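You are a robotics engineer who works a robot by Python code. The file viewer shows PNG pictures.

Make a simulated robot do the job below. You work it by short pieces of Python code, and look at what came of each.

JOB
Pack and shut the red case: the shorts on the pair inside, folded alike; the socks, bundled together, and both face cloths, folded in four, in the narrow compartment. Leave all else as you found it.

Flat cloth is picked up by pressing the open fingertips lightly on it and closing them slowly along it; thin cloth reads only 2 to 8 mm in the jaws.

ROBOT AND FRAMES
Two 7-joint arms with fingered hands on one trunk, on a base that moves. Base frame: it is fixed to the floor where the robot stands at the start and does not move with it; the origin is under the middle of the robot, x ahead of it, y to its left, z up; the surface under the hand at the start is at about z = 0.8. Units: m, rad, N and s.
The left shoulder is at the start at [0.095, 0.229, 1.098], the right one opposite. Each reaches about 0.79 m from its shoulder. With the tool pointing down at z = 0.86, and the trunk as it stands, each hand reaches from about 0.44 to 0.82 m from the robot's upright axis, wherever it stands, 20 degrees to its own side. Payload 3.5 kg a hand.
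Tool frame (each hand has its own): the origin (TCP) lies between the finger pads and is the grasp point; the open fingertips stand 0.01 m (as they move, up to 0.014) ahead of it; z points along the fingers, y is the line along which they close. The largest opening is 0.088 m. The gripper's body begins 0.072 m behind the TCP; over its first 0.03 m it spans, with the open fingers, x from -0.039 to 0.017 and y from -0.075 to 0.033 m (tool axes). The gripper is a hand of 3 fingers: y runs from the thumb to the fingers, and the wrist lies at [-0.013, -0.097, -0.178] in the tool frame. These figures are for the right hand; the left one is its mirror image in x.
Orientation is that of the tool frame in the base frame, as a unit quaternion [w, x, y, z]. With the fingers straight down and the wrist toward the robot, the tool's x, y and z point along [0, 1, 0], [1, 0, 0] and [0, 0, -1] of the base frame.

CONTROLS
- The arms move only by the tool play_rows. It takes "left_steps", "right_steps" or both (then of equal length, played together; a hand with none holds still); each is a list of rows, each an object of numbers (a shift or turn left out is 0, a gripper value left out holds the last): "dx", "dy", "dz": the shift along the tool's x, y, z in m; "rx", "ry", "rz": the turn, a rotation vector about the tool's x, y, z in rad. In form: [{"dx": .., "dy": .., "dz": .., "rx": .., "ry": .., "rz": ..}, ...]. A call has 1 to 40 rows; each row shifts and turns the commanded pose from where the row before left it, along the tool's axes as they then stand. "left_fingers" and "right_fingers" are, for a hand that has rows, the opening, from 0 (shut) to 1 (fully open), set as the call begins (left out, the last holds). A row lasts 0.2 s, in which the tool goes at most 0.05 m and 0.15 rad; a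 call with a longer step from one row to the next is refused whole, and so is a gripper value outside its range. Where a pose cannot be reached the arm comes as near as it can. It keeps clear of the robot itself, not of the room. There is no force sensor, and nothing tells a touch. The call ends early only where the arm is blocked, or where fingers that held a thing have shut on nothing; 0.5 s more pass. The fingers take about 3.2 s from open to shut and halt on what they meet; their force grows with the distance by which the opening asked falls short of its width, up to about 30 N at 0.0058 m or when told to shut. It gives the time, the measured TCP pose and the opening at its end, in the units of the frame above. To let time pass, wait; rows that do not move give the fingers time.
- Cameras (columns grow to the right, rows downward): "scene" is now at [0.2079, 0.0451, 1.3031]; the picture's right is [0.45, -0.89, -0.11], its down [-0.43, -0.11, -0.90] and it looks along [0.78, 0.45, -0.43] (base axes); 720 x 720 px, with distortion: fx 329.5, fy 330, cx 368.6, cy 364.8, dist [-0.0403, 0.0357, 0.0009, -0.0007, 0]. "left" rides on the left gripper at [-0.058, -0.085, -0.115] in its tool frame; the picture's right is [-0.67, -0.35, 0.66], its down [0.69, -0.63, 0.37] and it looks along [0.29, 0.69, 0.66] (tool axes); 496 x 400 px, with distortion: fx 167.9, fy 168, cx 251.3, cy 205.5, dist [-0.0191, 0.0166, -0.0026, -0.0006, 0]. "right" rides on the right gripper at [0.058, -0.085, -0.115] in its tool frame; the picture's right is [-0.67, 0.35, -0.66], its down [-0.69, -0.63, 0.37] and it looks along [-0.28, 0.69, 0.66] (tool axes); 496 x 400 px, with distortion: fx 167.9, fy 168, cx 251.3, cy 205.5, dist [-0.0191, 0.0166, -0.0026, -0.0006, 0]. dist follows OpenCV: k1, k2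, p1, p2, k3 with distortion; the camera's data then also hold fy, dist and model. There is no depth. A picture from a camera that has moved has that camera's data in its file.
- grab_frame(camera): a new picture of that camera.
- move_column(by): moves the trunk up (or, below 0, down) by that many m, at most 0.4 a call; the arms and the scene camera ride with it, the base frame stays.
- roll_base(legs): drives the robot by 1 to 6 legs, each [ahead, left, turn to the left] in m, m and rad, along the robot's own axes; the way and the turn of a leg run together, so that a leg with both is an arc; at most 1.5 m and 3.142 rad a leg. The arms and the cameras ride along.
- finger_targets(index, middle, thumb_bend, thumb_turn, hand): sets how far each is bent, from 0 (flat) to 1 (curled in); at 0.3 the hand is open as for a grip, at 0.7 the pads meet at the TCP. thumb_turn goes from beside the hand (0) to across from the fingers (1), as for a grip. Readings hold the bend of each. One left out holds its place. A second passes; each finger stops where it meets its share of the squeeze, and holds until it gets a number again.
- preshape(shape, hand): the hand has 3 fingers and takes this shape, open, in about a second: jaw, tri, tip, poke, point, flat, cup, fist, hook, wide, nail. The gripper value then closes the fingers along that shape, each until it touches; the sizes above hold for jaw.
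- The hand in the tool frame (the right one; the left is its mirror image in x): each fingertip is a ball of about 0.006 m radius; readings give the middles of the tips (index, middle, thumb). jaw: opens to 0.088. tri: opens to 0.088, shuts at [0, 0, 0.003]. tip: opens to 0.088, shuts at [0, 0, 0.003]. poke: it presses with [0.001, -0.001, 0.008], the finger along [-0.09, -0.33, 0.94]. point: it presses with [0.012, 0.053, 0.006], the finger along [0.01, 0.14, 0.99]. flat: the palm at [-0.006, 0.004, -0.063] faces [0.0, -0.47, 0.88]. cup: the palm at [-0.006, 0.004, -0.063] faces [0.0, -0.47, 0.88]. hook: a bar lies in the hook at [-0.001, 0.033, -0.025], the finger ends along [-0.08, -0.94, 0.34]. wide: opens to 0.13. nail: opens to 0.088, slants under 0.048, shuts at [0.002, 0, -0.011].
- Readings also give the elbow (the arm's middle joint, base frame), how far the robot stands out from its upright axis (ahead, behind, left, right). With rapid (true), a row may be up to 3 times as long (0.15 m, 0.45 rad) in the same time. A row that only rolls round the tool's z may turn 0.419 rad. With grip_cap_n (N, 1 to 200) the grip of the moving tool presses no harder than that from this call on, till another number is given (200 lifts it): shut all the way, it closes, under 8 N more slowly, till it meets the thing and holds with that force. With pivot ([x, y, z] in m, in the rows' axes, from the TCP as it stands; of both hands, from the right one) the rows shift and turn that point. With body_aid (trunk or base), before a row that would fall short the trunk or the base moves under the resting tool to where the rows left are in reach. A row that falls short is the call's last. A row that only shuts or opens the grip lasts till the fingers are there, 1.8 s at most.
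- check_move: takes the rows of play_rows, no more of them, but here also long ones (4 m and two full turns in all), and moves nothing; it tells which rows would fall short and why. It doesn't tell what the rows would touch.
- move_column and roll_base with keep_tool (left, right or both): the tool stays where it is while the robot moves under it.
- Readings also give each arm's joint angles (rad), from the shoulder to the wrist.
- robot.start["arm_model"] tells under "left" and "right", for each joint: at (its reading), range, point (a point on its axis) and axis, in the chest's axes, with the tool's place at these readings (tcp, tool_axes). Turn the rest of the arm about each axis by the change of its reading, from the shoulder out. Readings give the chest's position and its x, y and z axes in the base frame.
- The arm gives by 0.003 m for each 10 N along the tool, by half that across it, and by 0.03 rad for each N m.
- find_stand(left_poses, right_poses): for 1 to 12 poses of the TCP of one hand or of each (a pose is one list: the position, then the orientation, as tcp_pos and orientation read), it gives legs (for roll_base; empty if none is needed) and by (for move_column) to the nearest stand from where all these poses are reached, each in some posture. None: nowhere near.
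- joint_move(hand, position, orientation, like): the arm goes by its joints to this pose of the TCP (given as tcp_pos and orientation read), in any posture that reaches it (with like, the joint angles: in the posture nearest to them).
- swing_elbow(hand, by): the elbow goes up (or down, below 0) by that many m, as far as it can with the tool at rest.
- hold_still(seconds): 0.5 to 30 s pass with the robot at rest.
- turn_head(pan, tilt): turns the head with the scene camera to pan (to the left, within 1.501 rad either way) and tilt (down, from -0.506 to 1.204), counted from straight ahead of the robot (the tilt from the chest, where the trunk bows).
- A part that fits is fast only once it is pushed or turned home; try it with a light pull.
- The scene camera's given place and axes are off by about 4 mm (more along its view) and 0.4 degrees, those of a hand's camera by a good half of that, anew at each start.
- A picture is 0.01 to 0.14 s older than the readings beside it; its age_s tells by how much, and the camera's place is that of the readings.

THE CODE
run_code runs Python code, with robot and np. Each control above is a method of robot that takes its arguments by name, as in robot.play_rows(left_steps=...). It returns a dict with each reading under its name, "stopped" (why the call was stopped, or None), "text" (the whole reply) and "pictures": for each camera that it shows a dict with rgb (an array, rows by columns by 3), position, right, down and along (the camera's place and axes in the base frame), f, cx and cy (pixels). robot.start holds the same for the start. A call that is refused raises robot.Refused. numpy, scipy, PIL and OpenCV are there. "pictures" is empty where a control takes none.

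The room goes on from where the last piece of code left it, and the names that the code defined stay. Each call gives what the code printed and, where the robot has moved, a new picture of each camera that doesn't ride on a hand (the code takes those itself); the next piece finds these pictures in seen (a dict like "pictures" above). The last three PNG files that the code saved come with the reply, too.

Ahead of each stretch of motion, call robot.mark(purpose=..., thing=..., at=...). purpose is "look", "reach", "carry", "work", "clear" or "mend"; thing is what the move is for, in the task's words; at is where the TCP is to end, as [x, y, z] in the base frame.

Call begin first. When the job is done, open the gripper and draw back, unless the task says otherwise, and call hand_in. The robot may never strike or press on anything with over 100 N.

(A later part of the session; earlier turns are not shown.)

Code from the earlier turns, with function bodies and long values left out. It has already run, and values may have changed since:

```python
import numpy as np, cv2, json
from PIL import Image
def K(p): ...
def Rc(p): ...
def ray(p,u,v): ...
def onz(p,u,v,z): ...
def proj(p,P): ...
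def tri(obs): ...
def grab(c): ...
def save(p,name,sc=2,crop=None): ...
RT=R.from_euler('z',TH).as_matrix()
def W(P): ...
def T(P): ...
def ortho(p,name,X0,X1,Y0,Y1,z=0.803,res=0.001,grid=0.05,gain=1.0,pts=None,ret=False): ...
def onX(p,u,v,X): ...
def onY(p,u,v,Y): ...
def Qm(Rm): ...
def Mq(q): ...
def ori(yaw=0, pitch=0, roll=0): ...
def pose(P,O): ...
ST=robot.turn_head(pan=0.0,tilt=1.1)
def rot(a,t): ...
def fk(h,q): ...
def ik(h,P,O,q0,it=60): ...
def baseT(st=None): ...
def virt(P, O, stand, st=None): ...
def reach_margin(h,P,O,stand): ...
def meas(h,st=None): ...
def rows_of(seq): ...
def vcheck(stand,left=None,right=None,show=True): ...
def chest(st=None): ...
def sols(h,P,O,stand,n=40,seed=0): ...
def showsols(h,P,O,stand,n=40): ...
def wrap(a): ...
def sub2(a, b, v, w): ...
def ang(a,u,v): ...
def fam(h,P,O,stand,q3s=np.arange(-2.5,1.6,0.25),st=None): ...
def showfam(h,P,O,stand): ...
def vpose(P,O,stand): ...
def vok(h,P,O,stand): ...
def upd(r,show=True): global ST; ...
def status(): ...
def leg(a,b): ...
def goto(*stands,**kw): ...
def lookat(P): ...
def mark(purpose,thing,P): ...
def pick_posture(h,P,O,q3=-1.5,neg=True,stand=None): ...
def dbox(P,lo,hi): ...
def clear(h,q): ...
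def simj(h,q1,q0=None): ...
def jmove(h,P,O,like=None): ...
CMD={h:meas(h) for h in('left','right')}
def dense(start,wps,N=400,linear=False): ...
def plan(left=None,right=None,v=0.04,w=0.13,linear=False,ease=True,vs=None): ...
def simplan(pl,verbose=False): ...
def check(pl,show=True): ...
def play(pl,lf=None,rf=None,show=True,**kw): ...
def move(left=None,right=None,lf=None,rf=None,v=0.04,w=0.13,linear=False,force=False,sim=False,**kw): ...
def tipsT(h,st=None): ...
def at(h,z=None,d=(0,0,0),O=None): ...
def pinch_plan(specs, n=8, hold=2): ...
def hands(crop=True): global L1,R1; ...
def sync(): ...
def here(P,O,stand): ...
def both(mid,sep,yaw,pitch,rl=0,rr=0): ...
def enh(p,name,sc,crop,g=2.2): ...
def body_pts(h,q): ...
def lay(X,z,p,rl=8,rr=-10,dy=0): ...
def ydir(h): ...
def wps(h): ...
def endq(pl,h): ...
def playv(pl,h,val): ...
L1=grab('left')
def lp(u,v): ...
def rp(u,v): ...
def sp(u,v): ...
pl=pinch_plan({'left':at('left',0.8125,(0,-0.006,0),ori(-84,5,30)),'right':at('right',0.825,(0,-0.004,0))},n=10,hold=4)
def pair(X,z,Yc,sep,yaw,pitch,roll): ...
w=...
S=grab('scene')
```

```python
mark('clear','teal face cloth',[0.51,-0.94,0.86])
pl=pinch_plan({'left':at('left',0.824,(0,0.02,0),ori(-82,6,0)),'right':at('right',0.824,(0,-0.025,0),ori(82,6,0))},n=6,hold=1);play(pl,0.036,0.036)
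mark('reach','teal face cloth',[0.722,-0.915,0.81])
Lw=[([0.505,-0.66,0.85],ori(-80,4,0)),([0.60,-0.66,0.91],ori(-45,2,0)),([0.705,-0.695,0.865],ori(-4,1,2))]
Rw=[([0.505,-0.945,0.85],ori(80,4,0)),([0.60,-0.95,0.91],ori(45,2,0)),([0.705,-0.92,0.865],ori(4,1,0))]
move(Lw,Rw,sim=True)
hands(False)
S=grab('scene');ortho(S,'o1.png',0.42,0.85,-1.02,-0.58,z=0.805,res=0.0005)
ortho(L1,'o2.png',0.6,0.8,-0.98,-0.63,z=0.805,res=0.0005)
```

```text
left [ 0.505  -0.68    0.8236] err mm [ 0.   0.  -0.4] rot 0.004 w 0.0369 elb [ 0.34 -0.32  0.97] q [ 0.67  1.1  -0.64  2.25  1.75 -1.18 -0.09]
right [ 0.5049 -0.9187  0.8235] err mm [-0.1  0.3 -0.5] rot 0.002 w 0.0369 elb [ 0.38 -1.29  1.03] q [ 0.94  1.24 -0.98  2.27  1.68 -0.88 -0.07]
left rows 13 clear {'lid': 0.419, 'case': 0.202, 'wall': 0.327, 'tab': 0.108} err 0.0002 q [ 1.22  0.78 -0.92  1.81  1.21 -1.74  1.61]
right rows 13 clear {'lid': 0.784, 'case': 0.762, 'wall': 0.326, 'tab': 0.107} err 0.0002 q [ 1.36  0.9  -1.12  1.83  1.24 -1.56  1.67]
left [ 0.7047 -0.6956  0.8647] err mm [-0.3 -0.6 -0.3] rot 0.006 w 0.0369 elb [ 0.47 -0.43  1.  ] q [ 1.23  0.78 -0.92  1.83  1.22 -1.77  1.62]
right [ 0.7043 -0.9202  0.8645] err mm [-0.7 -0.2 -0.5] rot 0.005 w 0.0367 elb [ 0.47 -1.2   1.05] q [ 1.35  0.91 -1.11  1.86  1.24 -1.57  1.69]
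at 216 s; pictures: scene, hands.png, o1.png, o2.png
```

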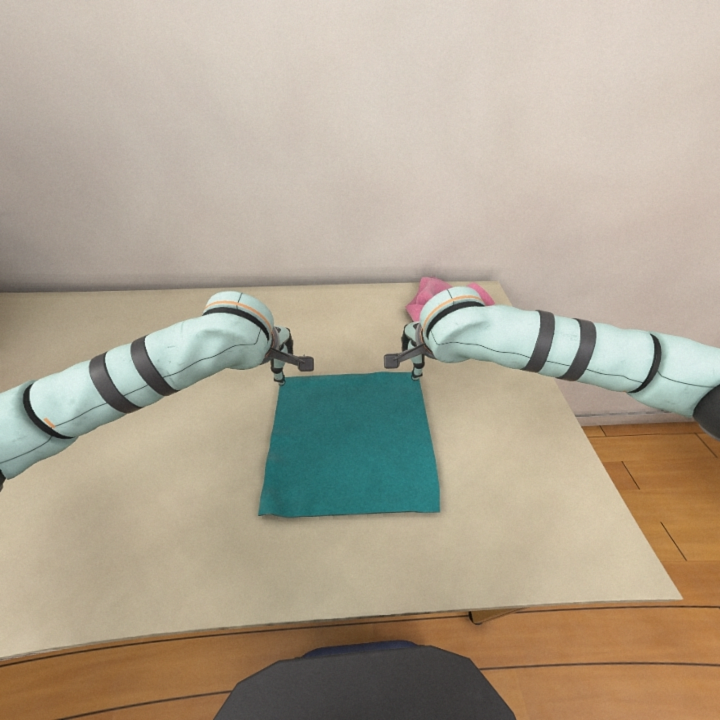

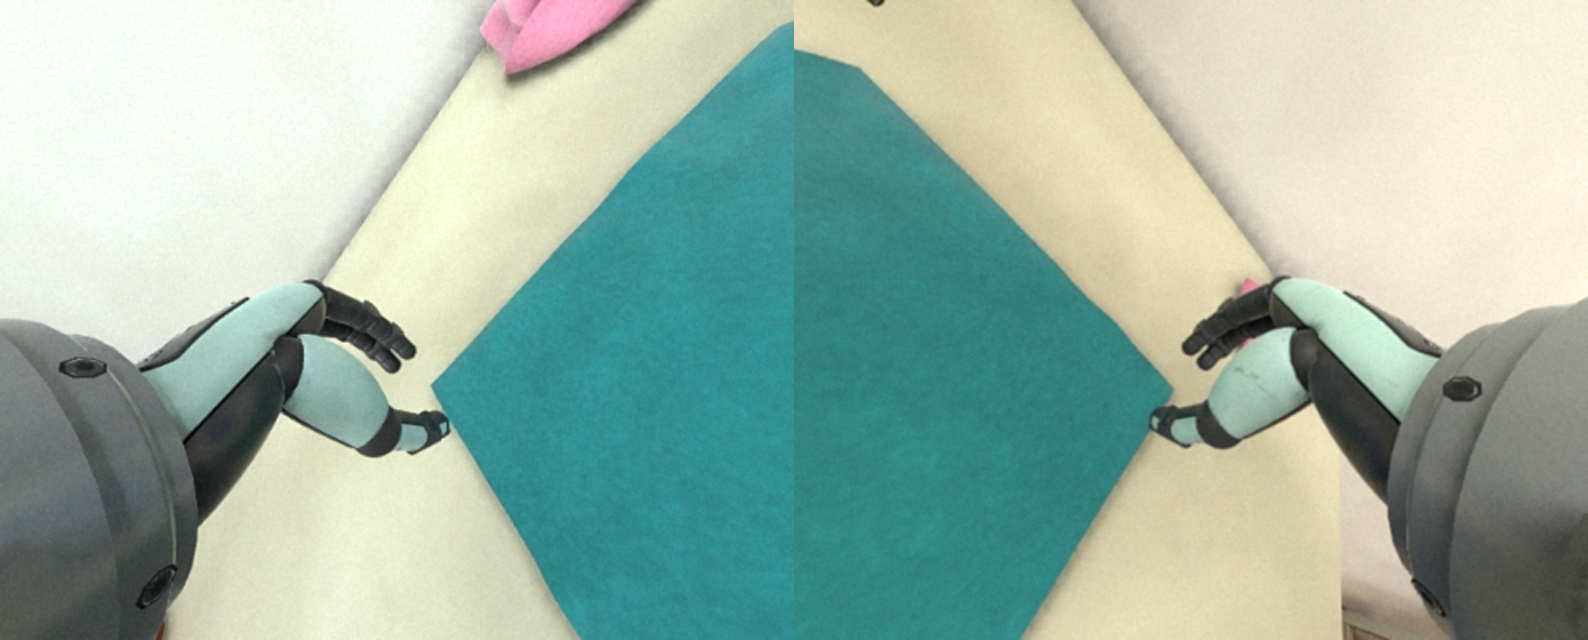

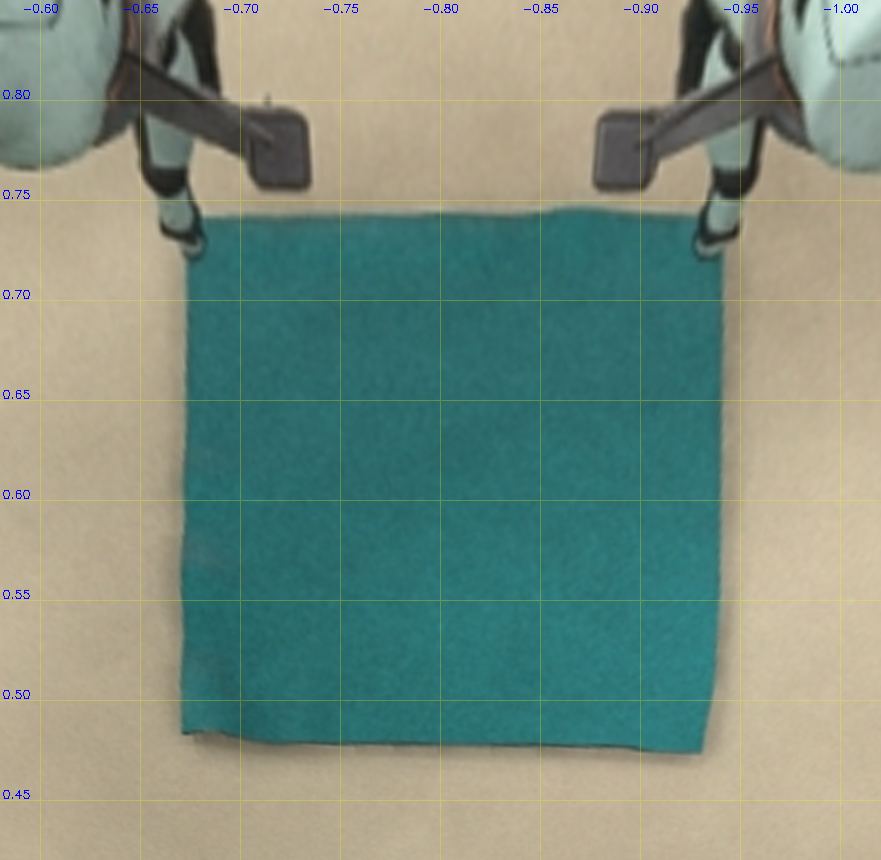

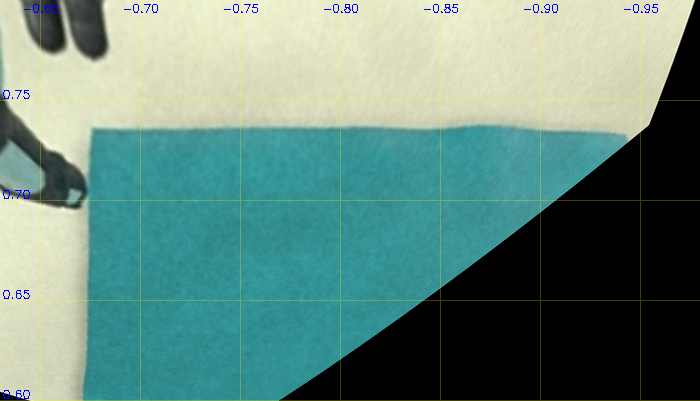

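```python
move([([0.718,-0.694,0.83],ori(0,0.5,2)),([0.718,-0.694,0.811],ori(0,0.5,2))],[([0.718,-0.921,0.83],ori(0,0.5,0)),([0.718,-0.921,0.811],ori(0,0.5,0))],v=0.018,linear=True)
pl=pinch_plan({h:at(h,0.8098,(-0.015,0,0)) for h in CMD},n=7,hold=2);play(pl,0,0)
print(ST['left_fingertips'],ST['right_fingertips'])
hands();Image.open('hands.png').save('h0.png')
mark('work','teal face cloth',[0.523,-0.918,0.826])
def w2(X,z,p,yl=-0.693,yr=-0.919): return ([X,yl,z],ori(0,p,2)),([X,yr,z],ori(0,p,0))
w=[w2(0.68,0.85,0),w2(0.615,0.888,6),w2(0.555,0.865,16),w2(0.525,0.832,24)]
pl=plan([a[0] for a in w],[a[1] for a in w],v=0.025);simplan(pl)
if check(pl): play(pl)
hands(False)
S=grab('scene');ortho(S,'o1.png',0.42,0.75,-1.02,-0.58,z=0.81,res=0.0005)
```

```text
left [ 0.7183 -0.6944  0.8115] err mm [ 0.3 -0.4  0.5] rot 0.008 w 0.0369 elb [ 0.46 -0.44  0.98] q [ 1.16  0.71 -0.96  1.7   1.07 -1.67  1.62]
right [ 0.7179 -0.9208  0.8121] err mm [-0.1  0.2  1.1] rot 0.005 w 0.0369 elb [ 0.47 -1.18  1.02] q [ 1.28  0.83 -1.14  1.74  1.12 -1.51  1.7 ]
left [ 0.7035 -0.6944  0.8115] err mm [ 0.5 -0.4  1.7] rot 0.005 w 0.0 elb [ 0.46 -0.44  0.97] q [ 1.14  0.73 -0.96  1.77  1.08 -1.71  1.67]
right [ 0.7034 -0.9205  0.8126] err mm [0.4 0.5 2.8] rot 0.006 w 0.0 elb [ 0.47 -1.19  1.01] q [ 1.26  0.84 -1.15  1.8   1.11 -1.55  1.75]
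[[-0.0046, 0.0012, 0.003], [0.0095, 0.0026, 0.0035], [0.0012, -0.011, 0.0027]] [[0.0048, 0.0036, 0.0041], [-0.0103, 0.0017, 0.0051], [0.0008, -0.011, 0.0026]]
left rows 11 clear {'lid': 0.423, 'case': 0.258, 'wall': 0.338, 'tab': 0.026} err 0.0019 q [ 0.67  0.71 -1.08  2.51  0.48 -2.26  2.07]
right rows 11 clear {'lid': 0.776, 'case': 0.752, 'wall': 0.338, 'tab': -0.038} err 0.0022 q [ 0.32  0.48 -0.78  2.51  0.17 -1.95  1.51]
['every row is in reach']
STOPPED: stopped in row 10 (right hand): the arm was blocked; the commanded pose is now the measured one
t 222.9 base [ 0.123 -0.807  0.252] trunk [-0.175, 0.28]
left [ 0.5491 -0.6965  0.8601] w 0.0 elbow [ 0.42 -0.41  0.95] q [ 0.98  0.81 -1.09  2.5   0.99 -2.37  2.33]
right [ 0.5526 -0.9152  0.8642] w 0.0 elbow [ 0.36 -1.18  0.87] q [ 0.66  0.61 -0.78  2.51  0.76 -2.31  1.9 ]
at 223 s; pictures: scene, h0.png, hands.png, o1.png
```

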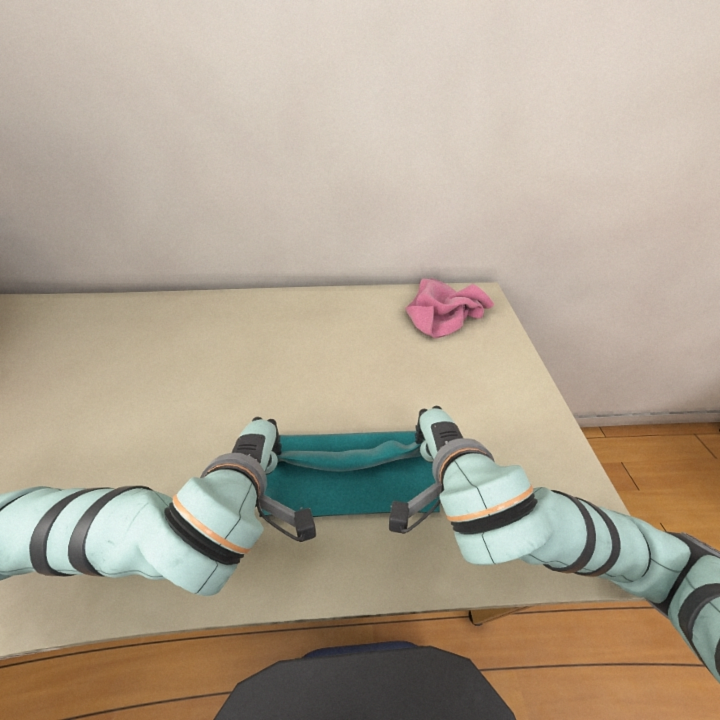

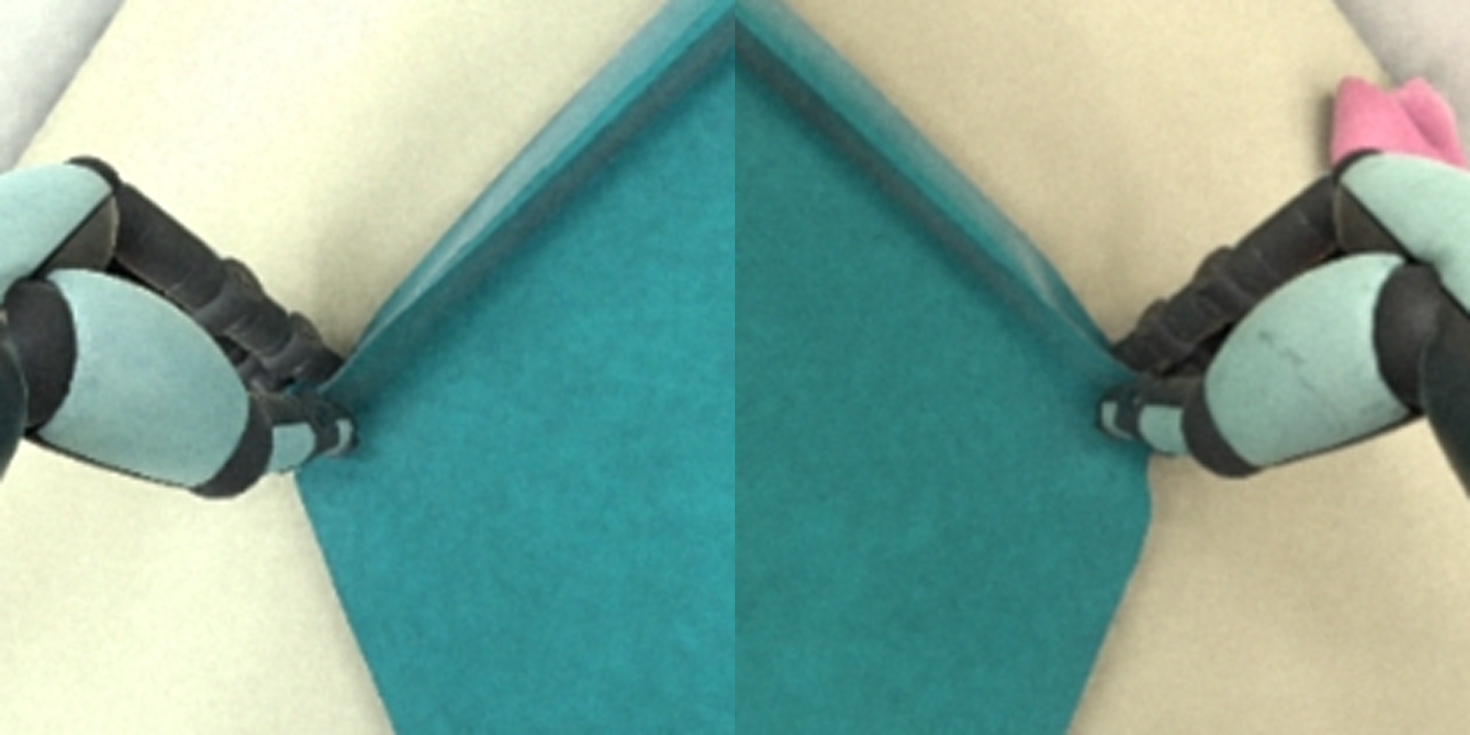

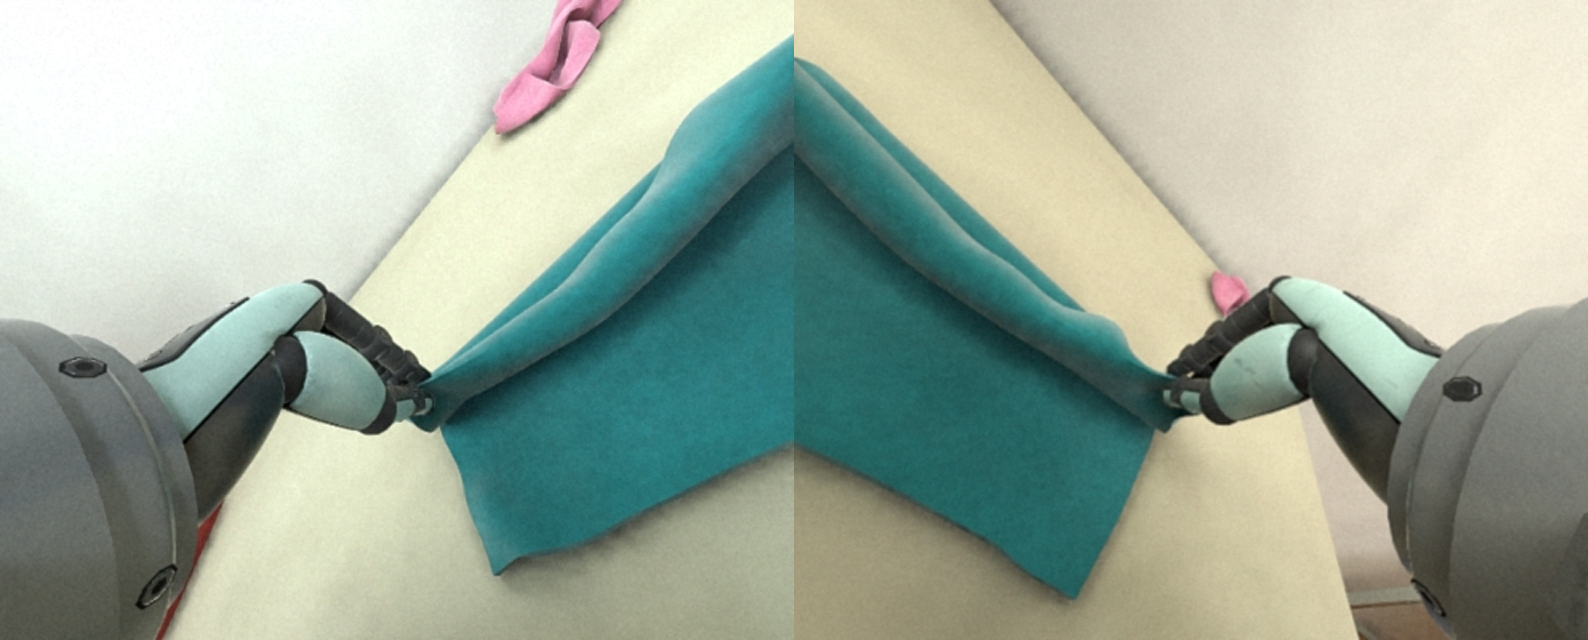

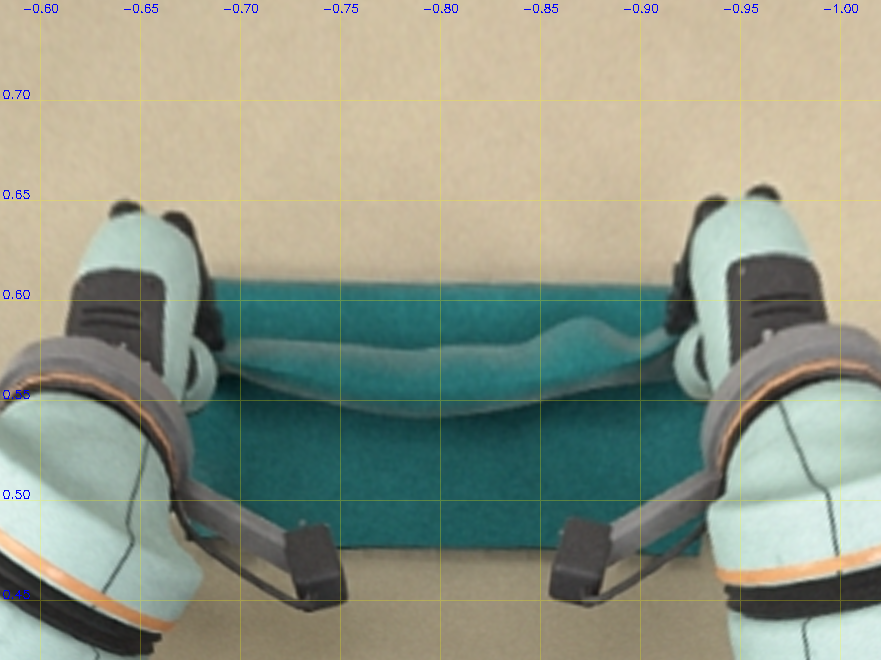

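```python
def simplan(pl,verbose=False):
    c,Rch=chest();ok=True
    for h,seq in pl.items():
        q=np.array(ST[h+'_joint angles']);mins={};em=0;q4=0
        for P,O in seq[1:]:
            q,e,_=ik(h,Rch.T@(W(P)-c),Rch.T@RT@O,q);em=max(em,e);q4=max(q4,q[3])
            for k_,v_ in clear(h,q).items(): mins[k_]=min(mins.get(k_,9),v_)
        bad=min(mins.values())<0.008 or q4>2.46 or em>0.001
        if bad: ok=False
        if bad or verbose: print(h,'rows',len(seq)-1,'clear',mins,'err',round(em,4),'q4max',round(q4,2),'q',q.round(2))
    return ok
def move(left=None,right=None,lf=None,rf=None,v=0.04,w=0.13,linear=False,force=False,sim=False,**kw):
    pl=plan(left,right,v,w,linear)
    if not simplan(pl,sim) and not force: raise RuntimeError('too little room')
    if not check(pl,False): check(pl);raise RuntimeError('not in reach')
    return play(pl,lf,rf,**kw)
mark('mend','teal face cloth',CMD['right'][0])
upd(robot.move_column(by=0.12,keep_tool='both'));sync()
w=[w2(0.538,0.85,20),w2(0.525,0.832,24)]
pl=plan([a[0] for a in w],[a[1] for a in w],v=0.02);simplan(pl,True)
```

```text
t 225.6 base [ 0.124 -0.807  0.252] trunk [-0.295, 0.16]
left [ 0.549  -0.696   0.8599] w 0.0 elbow [ 0.38 -0.41  1.07] q [ 0.88  0.77 -1.45  2.11  0.47 -1.78  2.24]
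right [ 0.5517 -0.9145  0.8642] w 0.0 elbow [ 0.32 -1.21  1.02] q [ 0.58  0.71 -1.13  2.12  0.31 -1.68  1.92]
left rows 4 clear {'lid': 0.494, 'case': 0.302, 'wall': 0.508, 'tab': 0.071} err 0.0 q4max 2.1 q [ 0.77  0.73 -1.54  2.06  0.22 -1.84  2.35]
right rows 4 clear {'lid': 0.839, 'case': 0.752, 'wall': 0.507, 'tab': 0.071} err 0.0001 q4max 2.11 q [ 0.49  0.7  -1.24  2.07  0.03 -1.65  2.03]
at 226 s; pictures: scene
```

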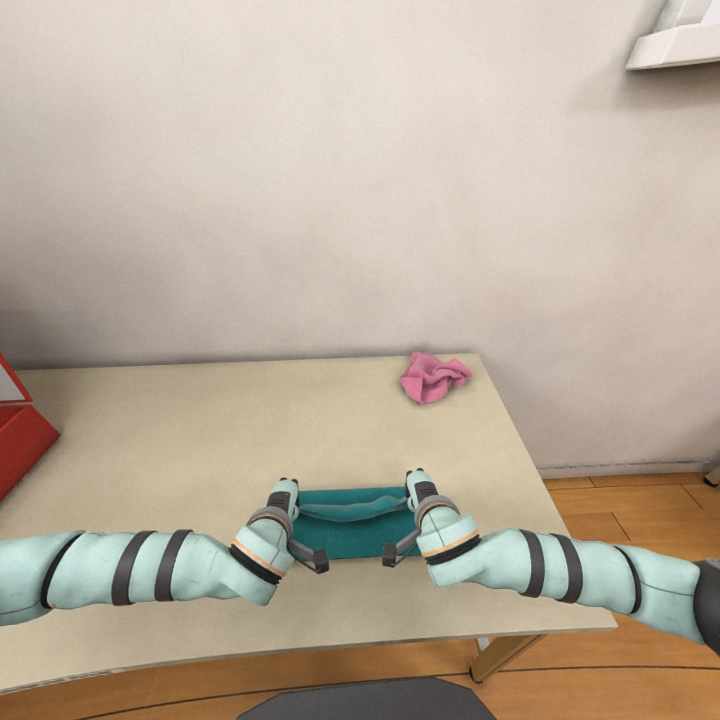

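```python
mark('work','teal face cloth',[0.524,-0.918,0.826])
w=[w2(0.536,0.848,18),w2(0.524,0.827,18)]
move([a[0] for a in w],[a[1] for a in w],v=0.02)
pl=pinch_plan({h:at(h,0.825,(-0.052,0,0),ori(0,-2,2 if h=='left' else 0)) for h in CMD},n=7,hold=0)
if simplan(pl) and check(pl,False): play(pl,0.028,0.028)
hands(False);Image.open('hands.png').save('h0.png')
mark('clear','teal face cloth',[0.52,-1.02,0.92])
move([([0.47,-0.69,0.86],ori(-5,0,2)),([0.53,-0.62,0.92],ori(-45,0,2))],[([0.47,-0.922,0.86],ori(5,0,0)),([0.53,-1.0,0.92],ori(45,0,0))])
lookat([0.62,-0.81,0.8])
hands(False)
S=grab('scene');ortho(S,'o1.png',0.42,0.72,-1.02,-0.58,z=0.81,res=0.0005)
```

```text
left [ 0.5239 -0.6929  0.8279] err mm [-0.1  0.1  0.9] rot 0.003 w 0.0 elb [ 0.36 -0.41  1.05] q [ 0.8   0.74 -1.51  2.08  0.35 -1.81  2.31]
right [ 0.5241 -0.9196  0.8275] err mm [ 0.1 -0.6  0.5] rot 0.007 w 0.0 elb [ 0.3  -1.21  1.  ] q [ 0.5   0.7  -1.2   2.09  0.18 -1.65  1.97]
left [ 0.4727 -0.6925  0.8256] err mm [0.7 0.5 0.6] rot 0.005 w 0.0283 elb [ 0.37 -0.4   1.06] q [ 0.82  0.77 -1.43  2.18  0.78 -1.85  2.22]
right [ 0.4726 -0.919   0.8261] err mm [ 0.6 -0.   1.1] rot 0.003 w 0.0301 elb [ 0.3  -1.21  1.  ] q [ 0.48  0.7  -1.08  2.19  0.67 -1.86  1.91]
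left [ 0.5303 -0.6194  0.9208] err mm [0.3 0.6 0.8] rot 0.007 w 0.0283 elb [ 0.34 -0.32  1.23] q [ 1.22  1.32 -1.57  2.21  0.96 -0.7   0.92]
right [ 0.5309 -1.0001  0.921 ] err mm [ 0.9 -0.1  1. ] rot 0.004 w 0.0299 elb [ 0.31 -1.31  1.17] q [ 0.81  1.3  -1.07  2.18  1.22 -0.86  0.64]
at 232 s; pictures: scene, h0.png, hands.png, o1.png
```

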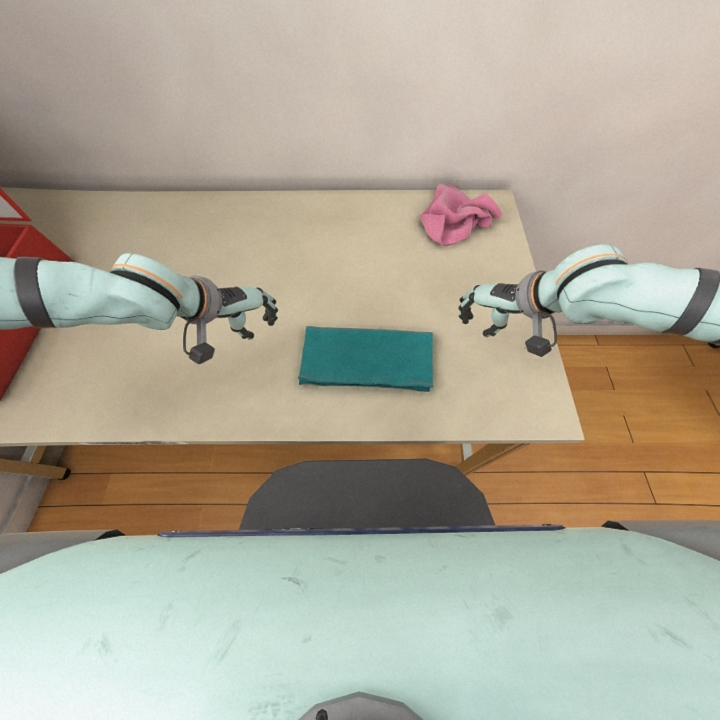

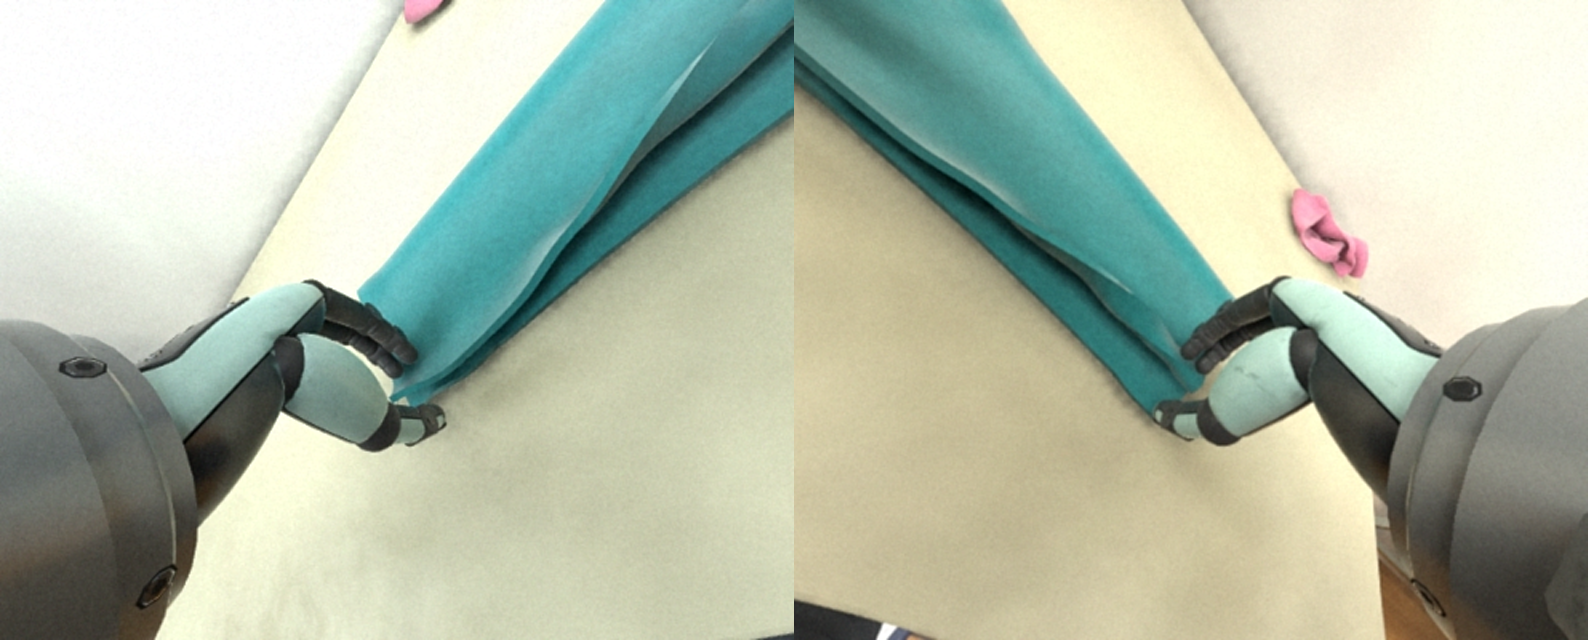

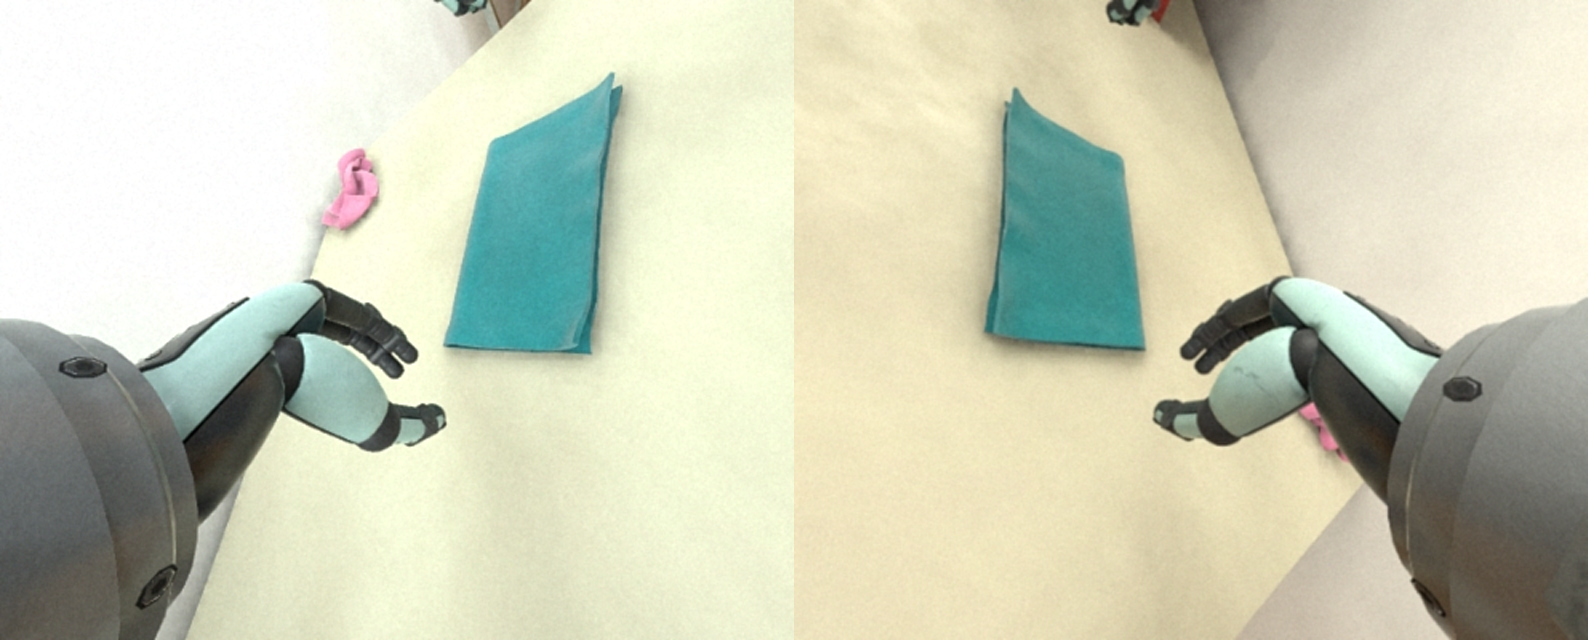

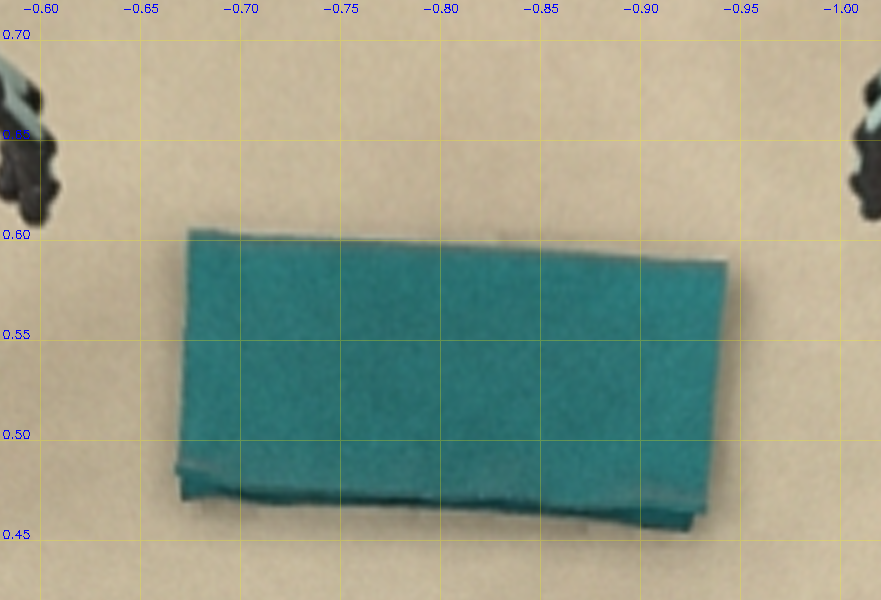

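```python
mark('reach','teal face cloth',[0.528,-0.914,0.812])
O=ori(-93.3,-5,2)
move([([0.53,-0.80,0.90],ori(-75,0,2)),([0.528,-0.908,0.855],O),([0.528,-0.914,0.83],O)],[([0.54,-1.12,0.94],ori(35,0,0))],lf=0.044)
hands(False);print(tipsT('left'))
ortho(L1,'o2.png',0.42,0.66,-1.02,-0.8,z=0.81,res=0.0004,pts=tipsT('left'))
```

```text
left [ 0.5297 -0.9134  0.8307] err mm [1.7 0.6 0.7] rot 0.003 w 0.0425 elb [ 0.47 -0.59  1.15] q [ 1.41  0.28 -1.72  1.35  1.76 -0.63 -0.2 ]
right [ 0.5416 -1.1199  0.9409] err mm [1.6 0.1 0.9] rot 0.003 w 0.0299 elb [ 0.25 -1.34  1.24] q [ 0.73  1.61 -1.04  2.1   1.45 -0.61  0.37]
[[ 0.5229 -0.9409  0.8247]
 [ 0.5373 -0.9408  0.8243]
 [ 0.5316 -0.8845  0.8299]]
at 235 s; pictures: scene, hands.png, o2.png
```

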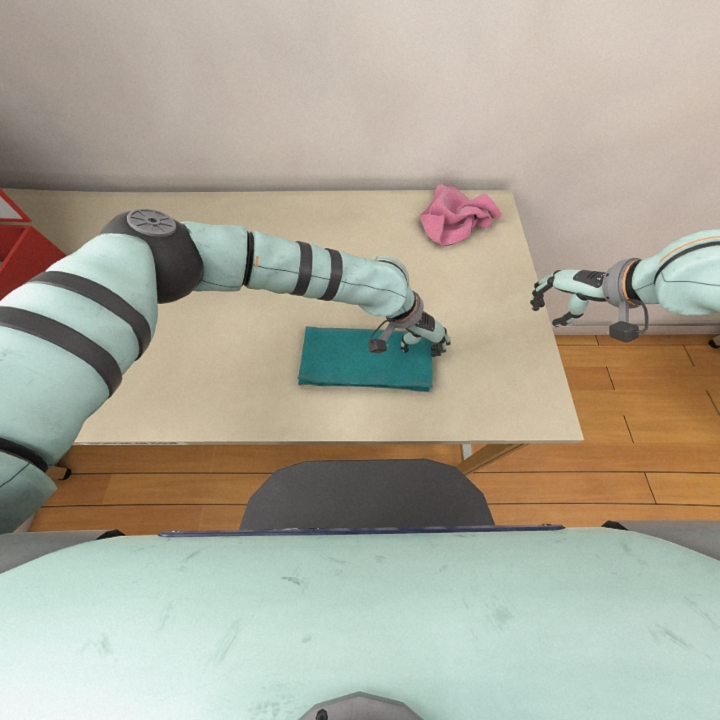

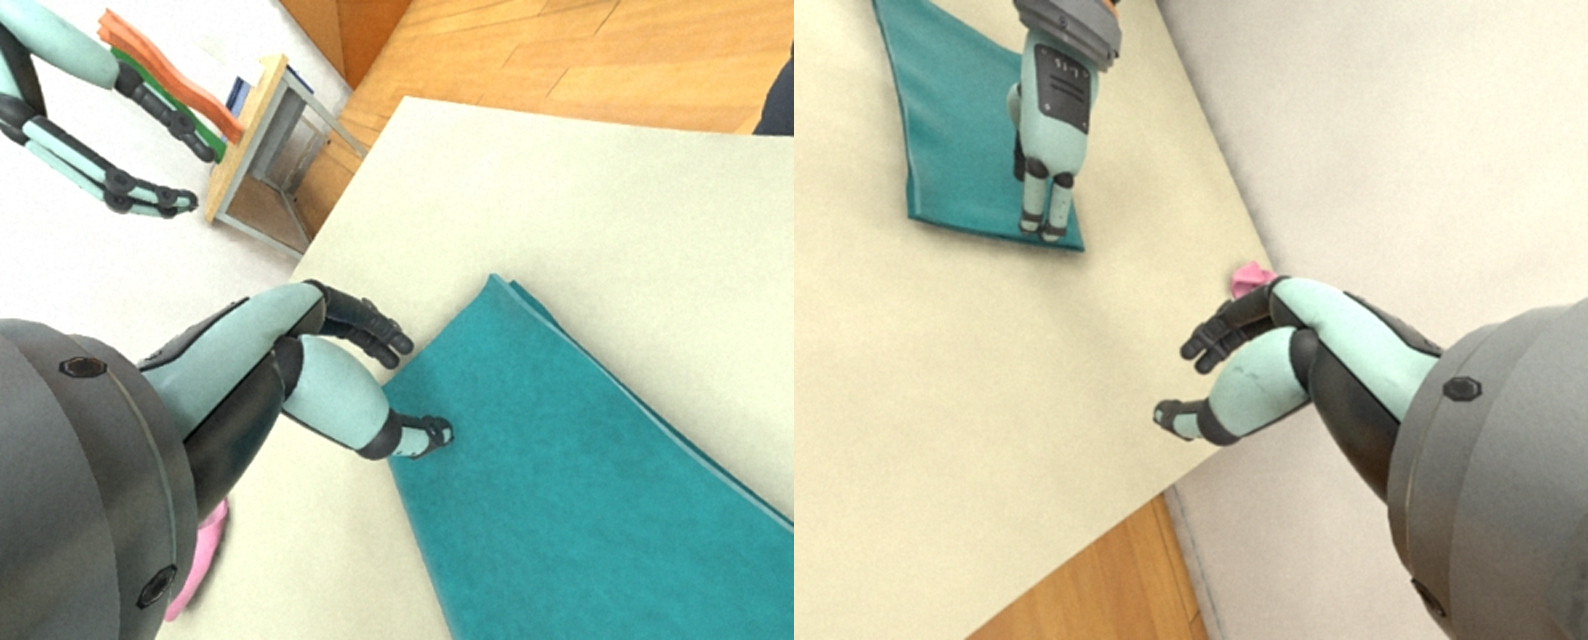

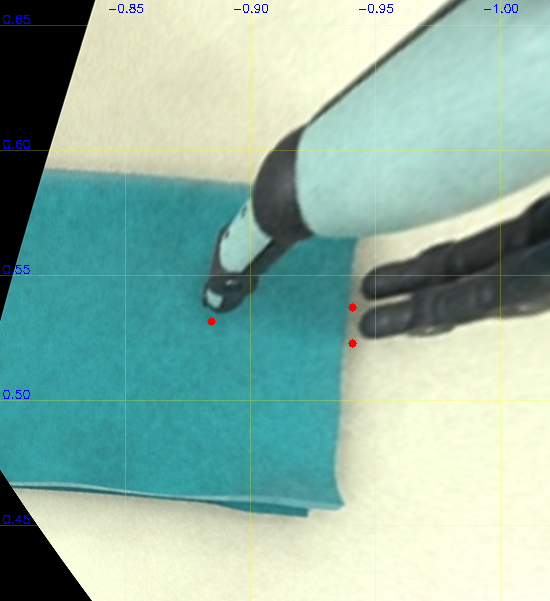

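```python
move([([0.522,-0.917,0.8115],O)],None,v=0.012);print(tipsT('left'))
pl=pinch_plan({'left':at('left',0.8108,-ydir('left')*0.018,ori(-93.3,-3,2))},n=8,hold=2);play(pl,lf=0)
print(ST['left_fingertips'])
mark('work','teal face cloth',[0.533,-0.722,0.836])
move([([0.523,-0.878,0.85],ori(-93.3,0,2)),([0.527,-0.82,0.888],ori(-93.3,5,2))],None,v=0.025)
hands(False)
```

```text
left [ 0.5239 -0.9163  0.8145] err mm [1.9 0.7 3. ] rot 0.007 w 0.0425 elb [ 0.46 -0.59  1.14] q [ 1.38  0.25 -1.72  1.32  1.72 -0.61 -0.2 ]
[[ 0.5183 -0.9433  0.809 ]
 [ 0.5309 -0.9432  0.8098]
 [ 0.5259 -0.8874  0.8136]]
left [ 0.5247 -0.8988  0.8146] err mm [1.7 0.2 3.8] rot 0.008 w 0.0 elb [ 0.46 -0.57  1.14] q [ 1.37  0.32 -1.74  1.38  1.72 -0.56 -0.23]
[[-0.005, 0.0034, 0.0042], [0.0101, 0.0036, 0.0033], [0.001, -0.0099, 0.0029]]
left [ 0.528  -0.8194  0.8893] err mm [1.  0.6 1.3] rot 0.009 w 0.0 elb [ 0.45 -0.46  1.18] q [ 1.36  0.71 -1.63  1.74  1.83 -0.53 -0.4 ]
at 241 s; pictures: scene, hands.png
```

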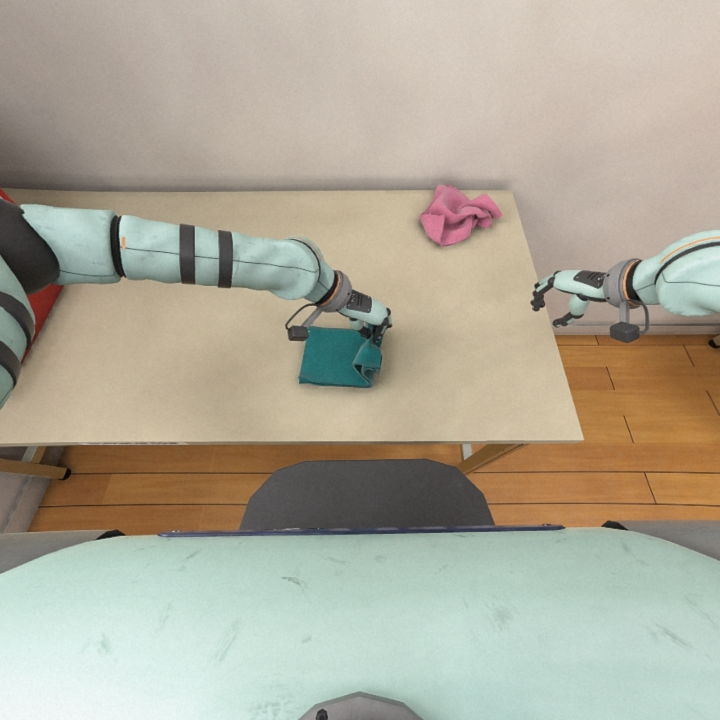

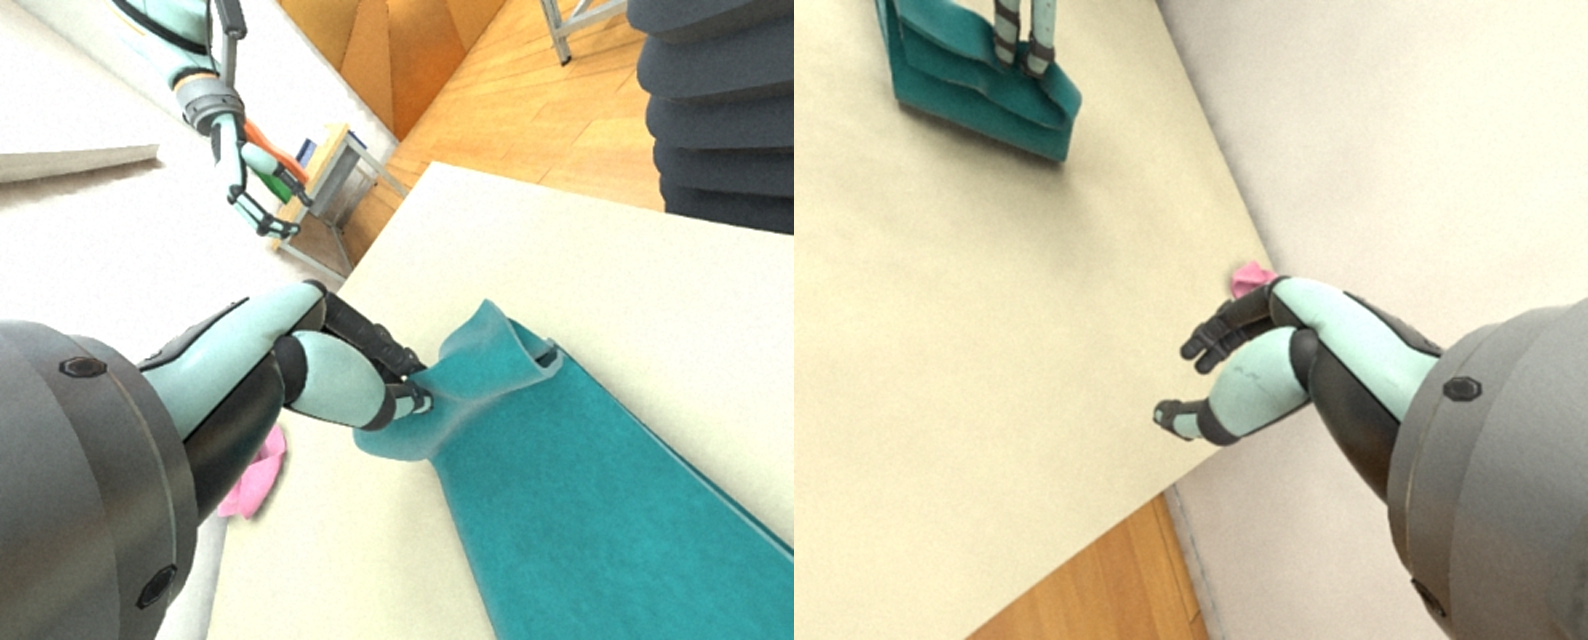

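```python
move([([0.531,-0.758,0.872],ori(-93.3,13,2)),([0.533,-0.722,0.836],ori(-93.3,18,2))],None,v=0.025)
hands(False)
S=grab('scene');save(S,'a.png',8,(280,300,400,410))
```

```text
left [ 0.5338 -0.7219  0.837 ] err mm [0.8 0.1 1. ] rot 0.007 w 0.0 elb [ 0.37 -0.38  1.09] q [ 0.85  0.88 -1.24  1.61  2.3  -0.74 -1.18]
at 243 s; pictures: scene, hands.png, a.png
```

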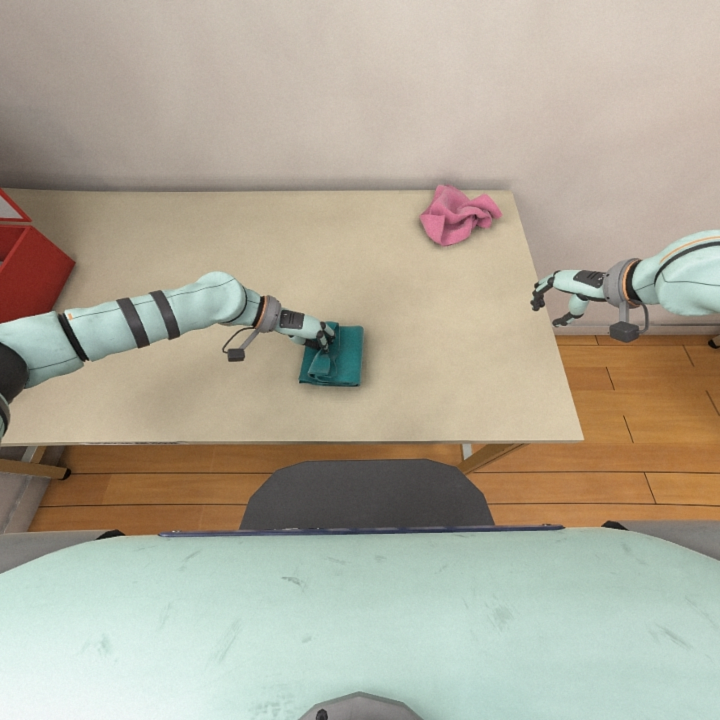

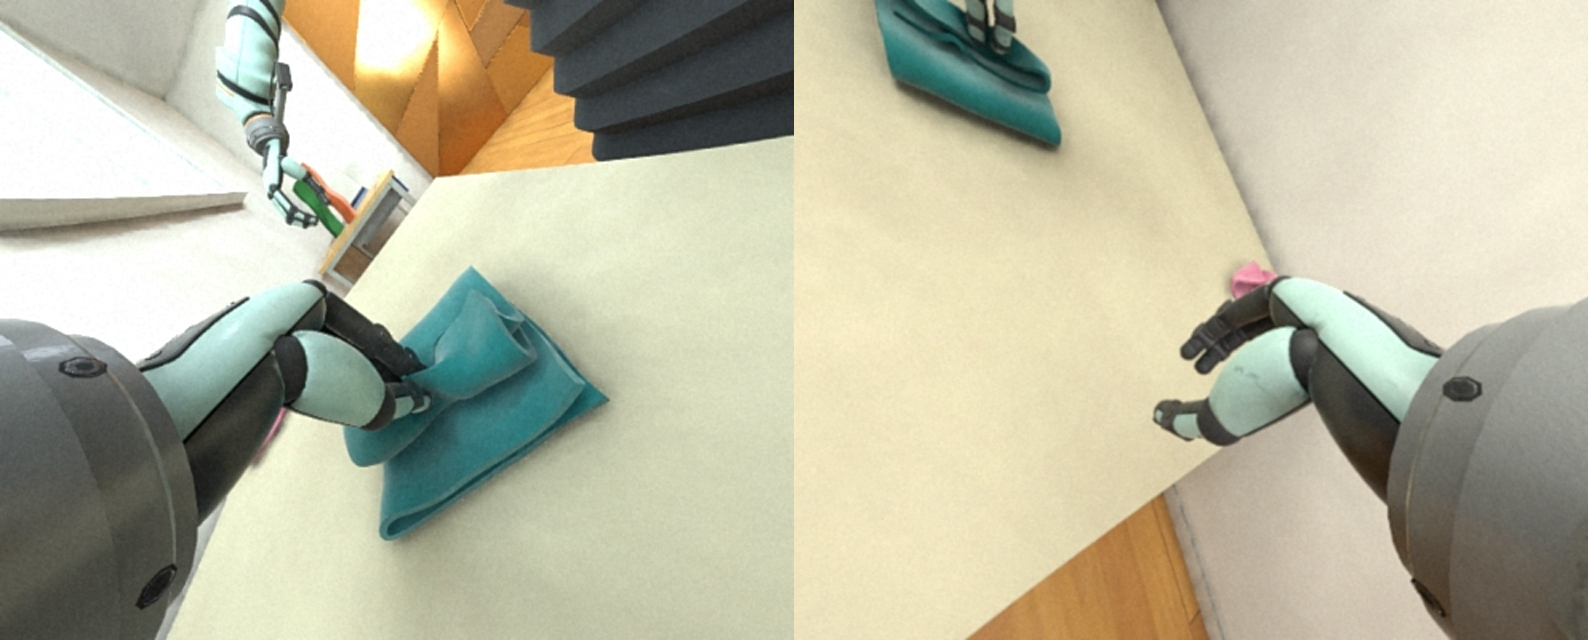

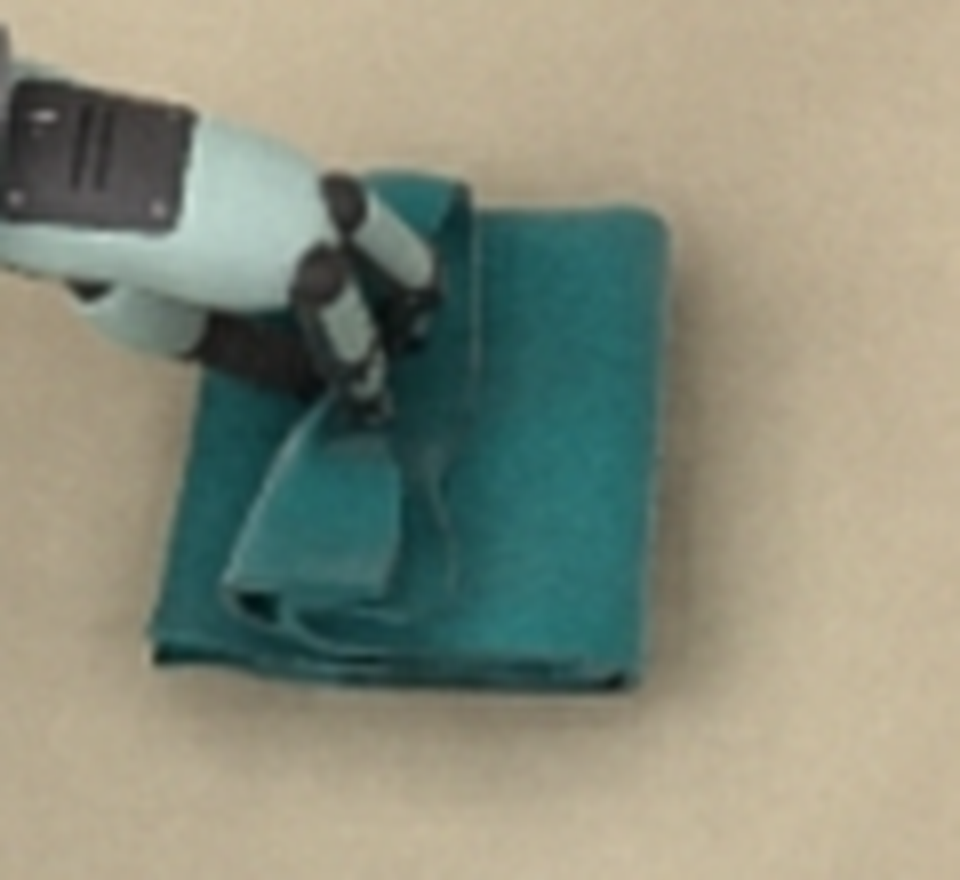

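```python
yd=ydir('left')
pl=pinch_plan({'left':at('left',0.834,yd*0.014,ori(-93.3,4,2))},n=9,hold=1);play(pl,lf=0.05)
print(tipsT('left'))
hands(False)
S=grab('scene');save(S,'a.png',8,(280,300,400,410))
```

```text
left [ 0.5334 -0.7365  0.8347] err mm [ 1.2 -0.5  0.7] rot 0.006 w 0.0493 elb [ 0.42 -0.41  1.14] q [ 1.14  0.85 -1.55  1.69  1.97 -0.6  -0.76]
[[ 0.5261 -0.767   0.8337]
 [ 0.5403 -0.7692  0.8339]
 [ 0.5363 -0.7047  0.8305]]
at 245 s; pictures: scene, hands.png, a.png
```

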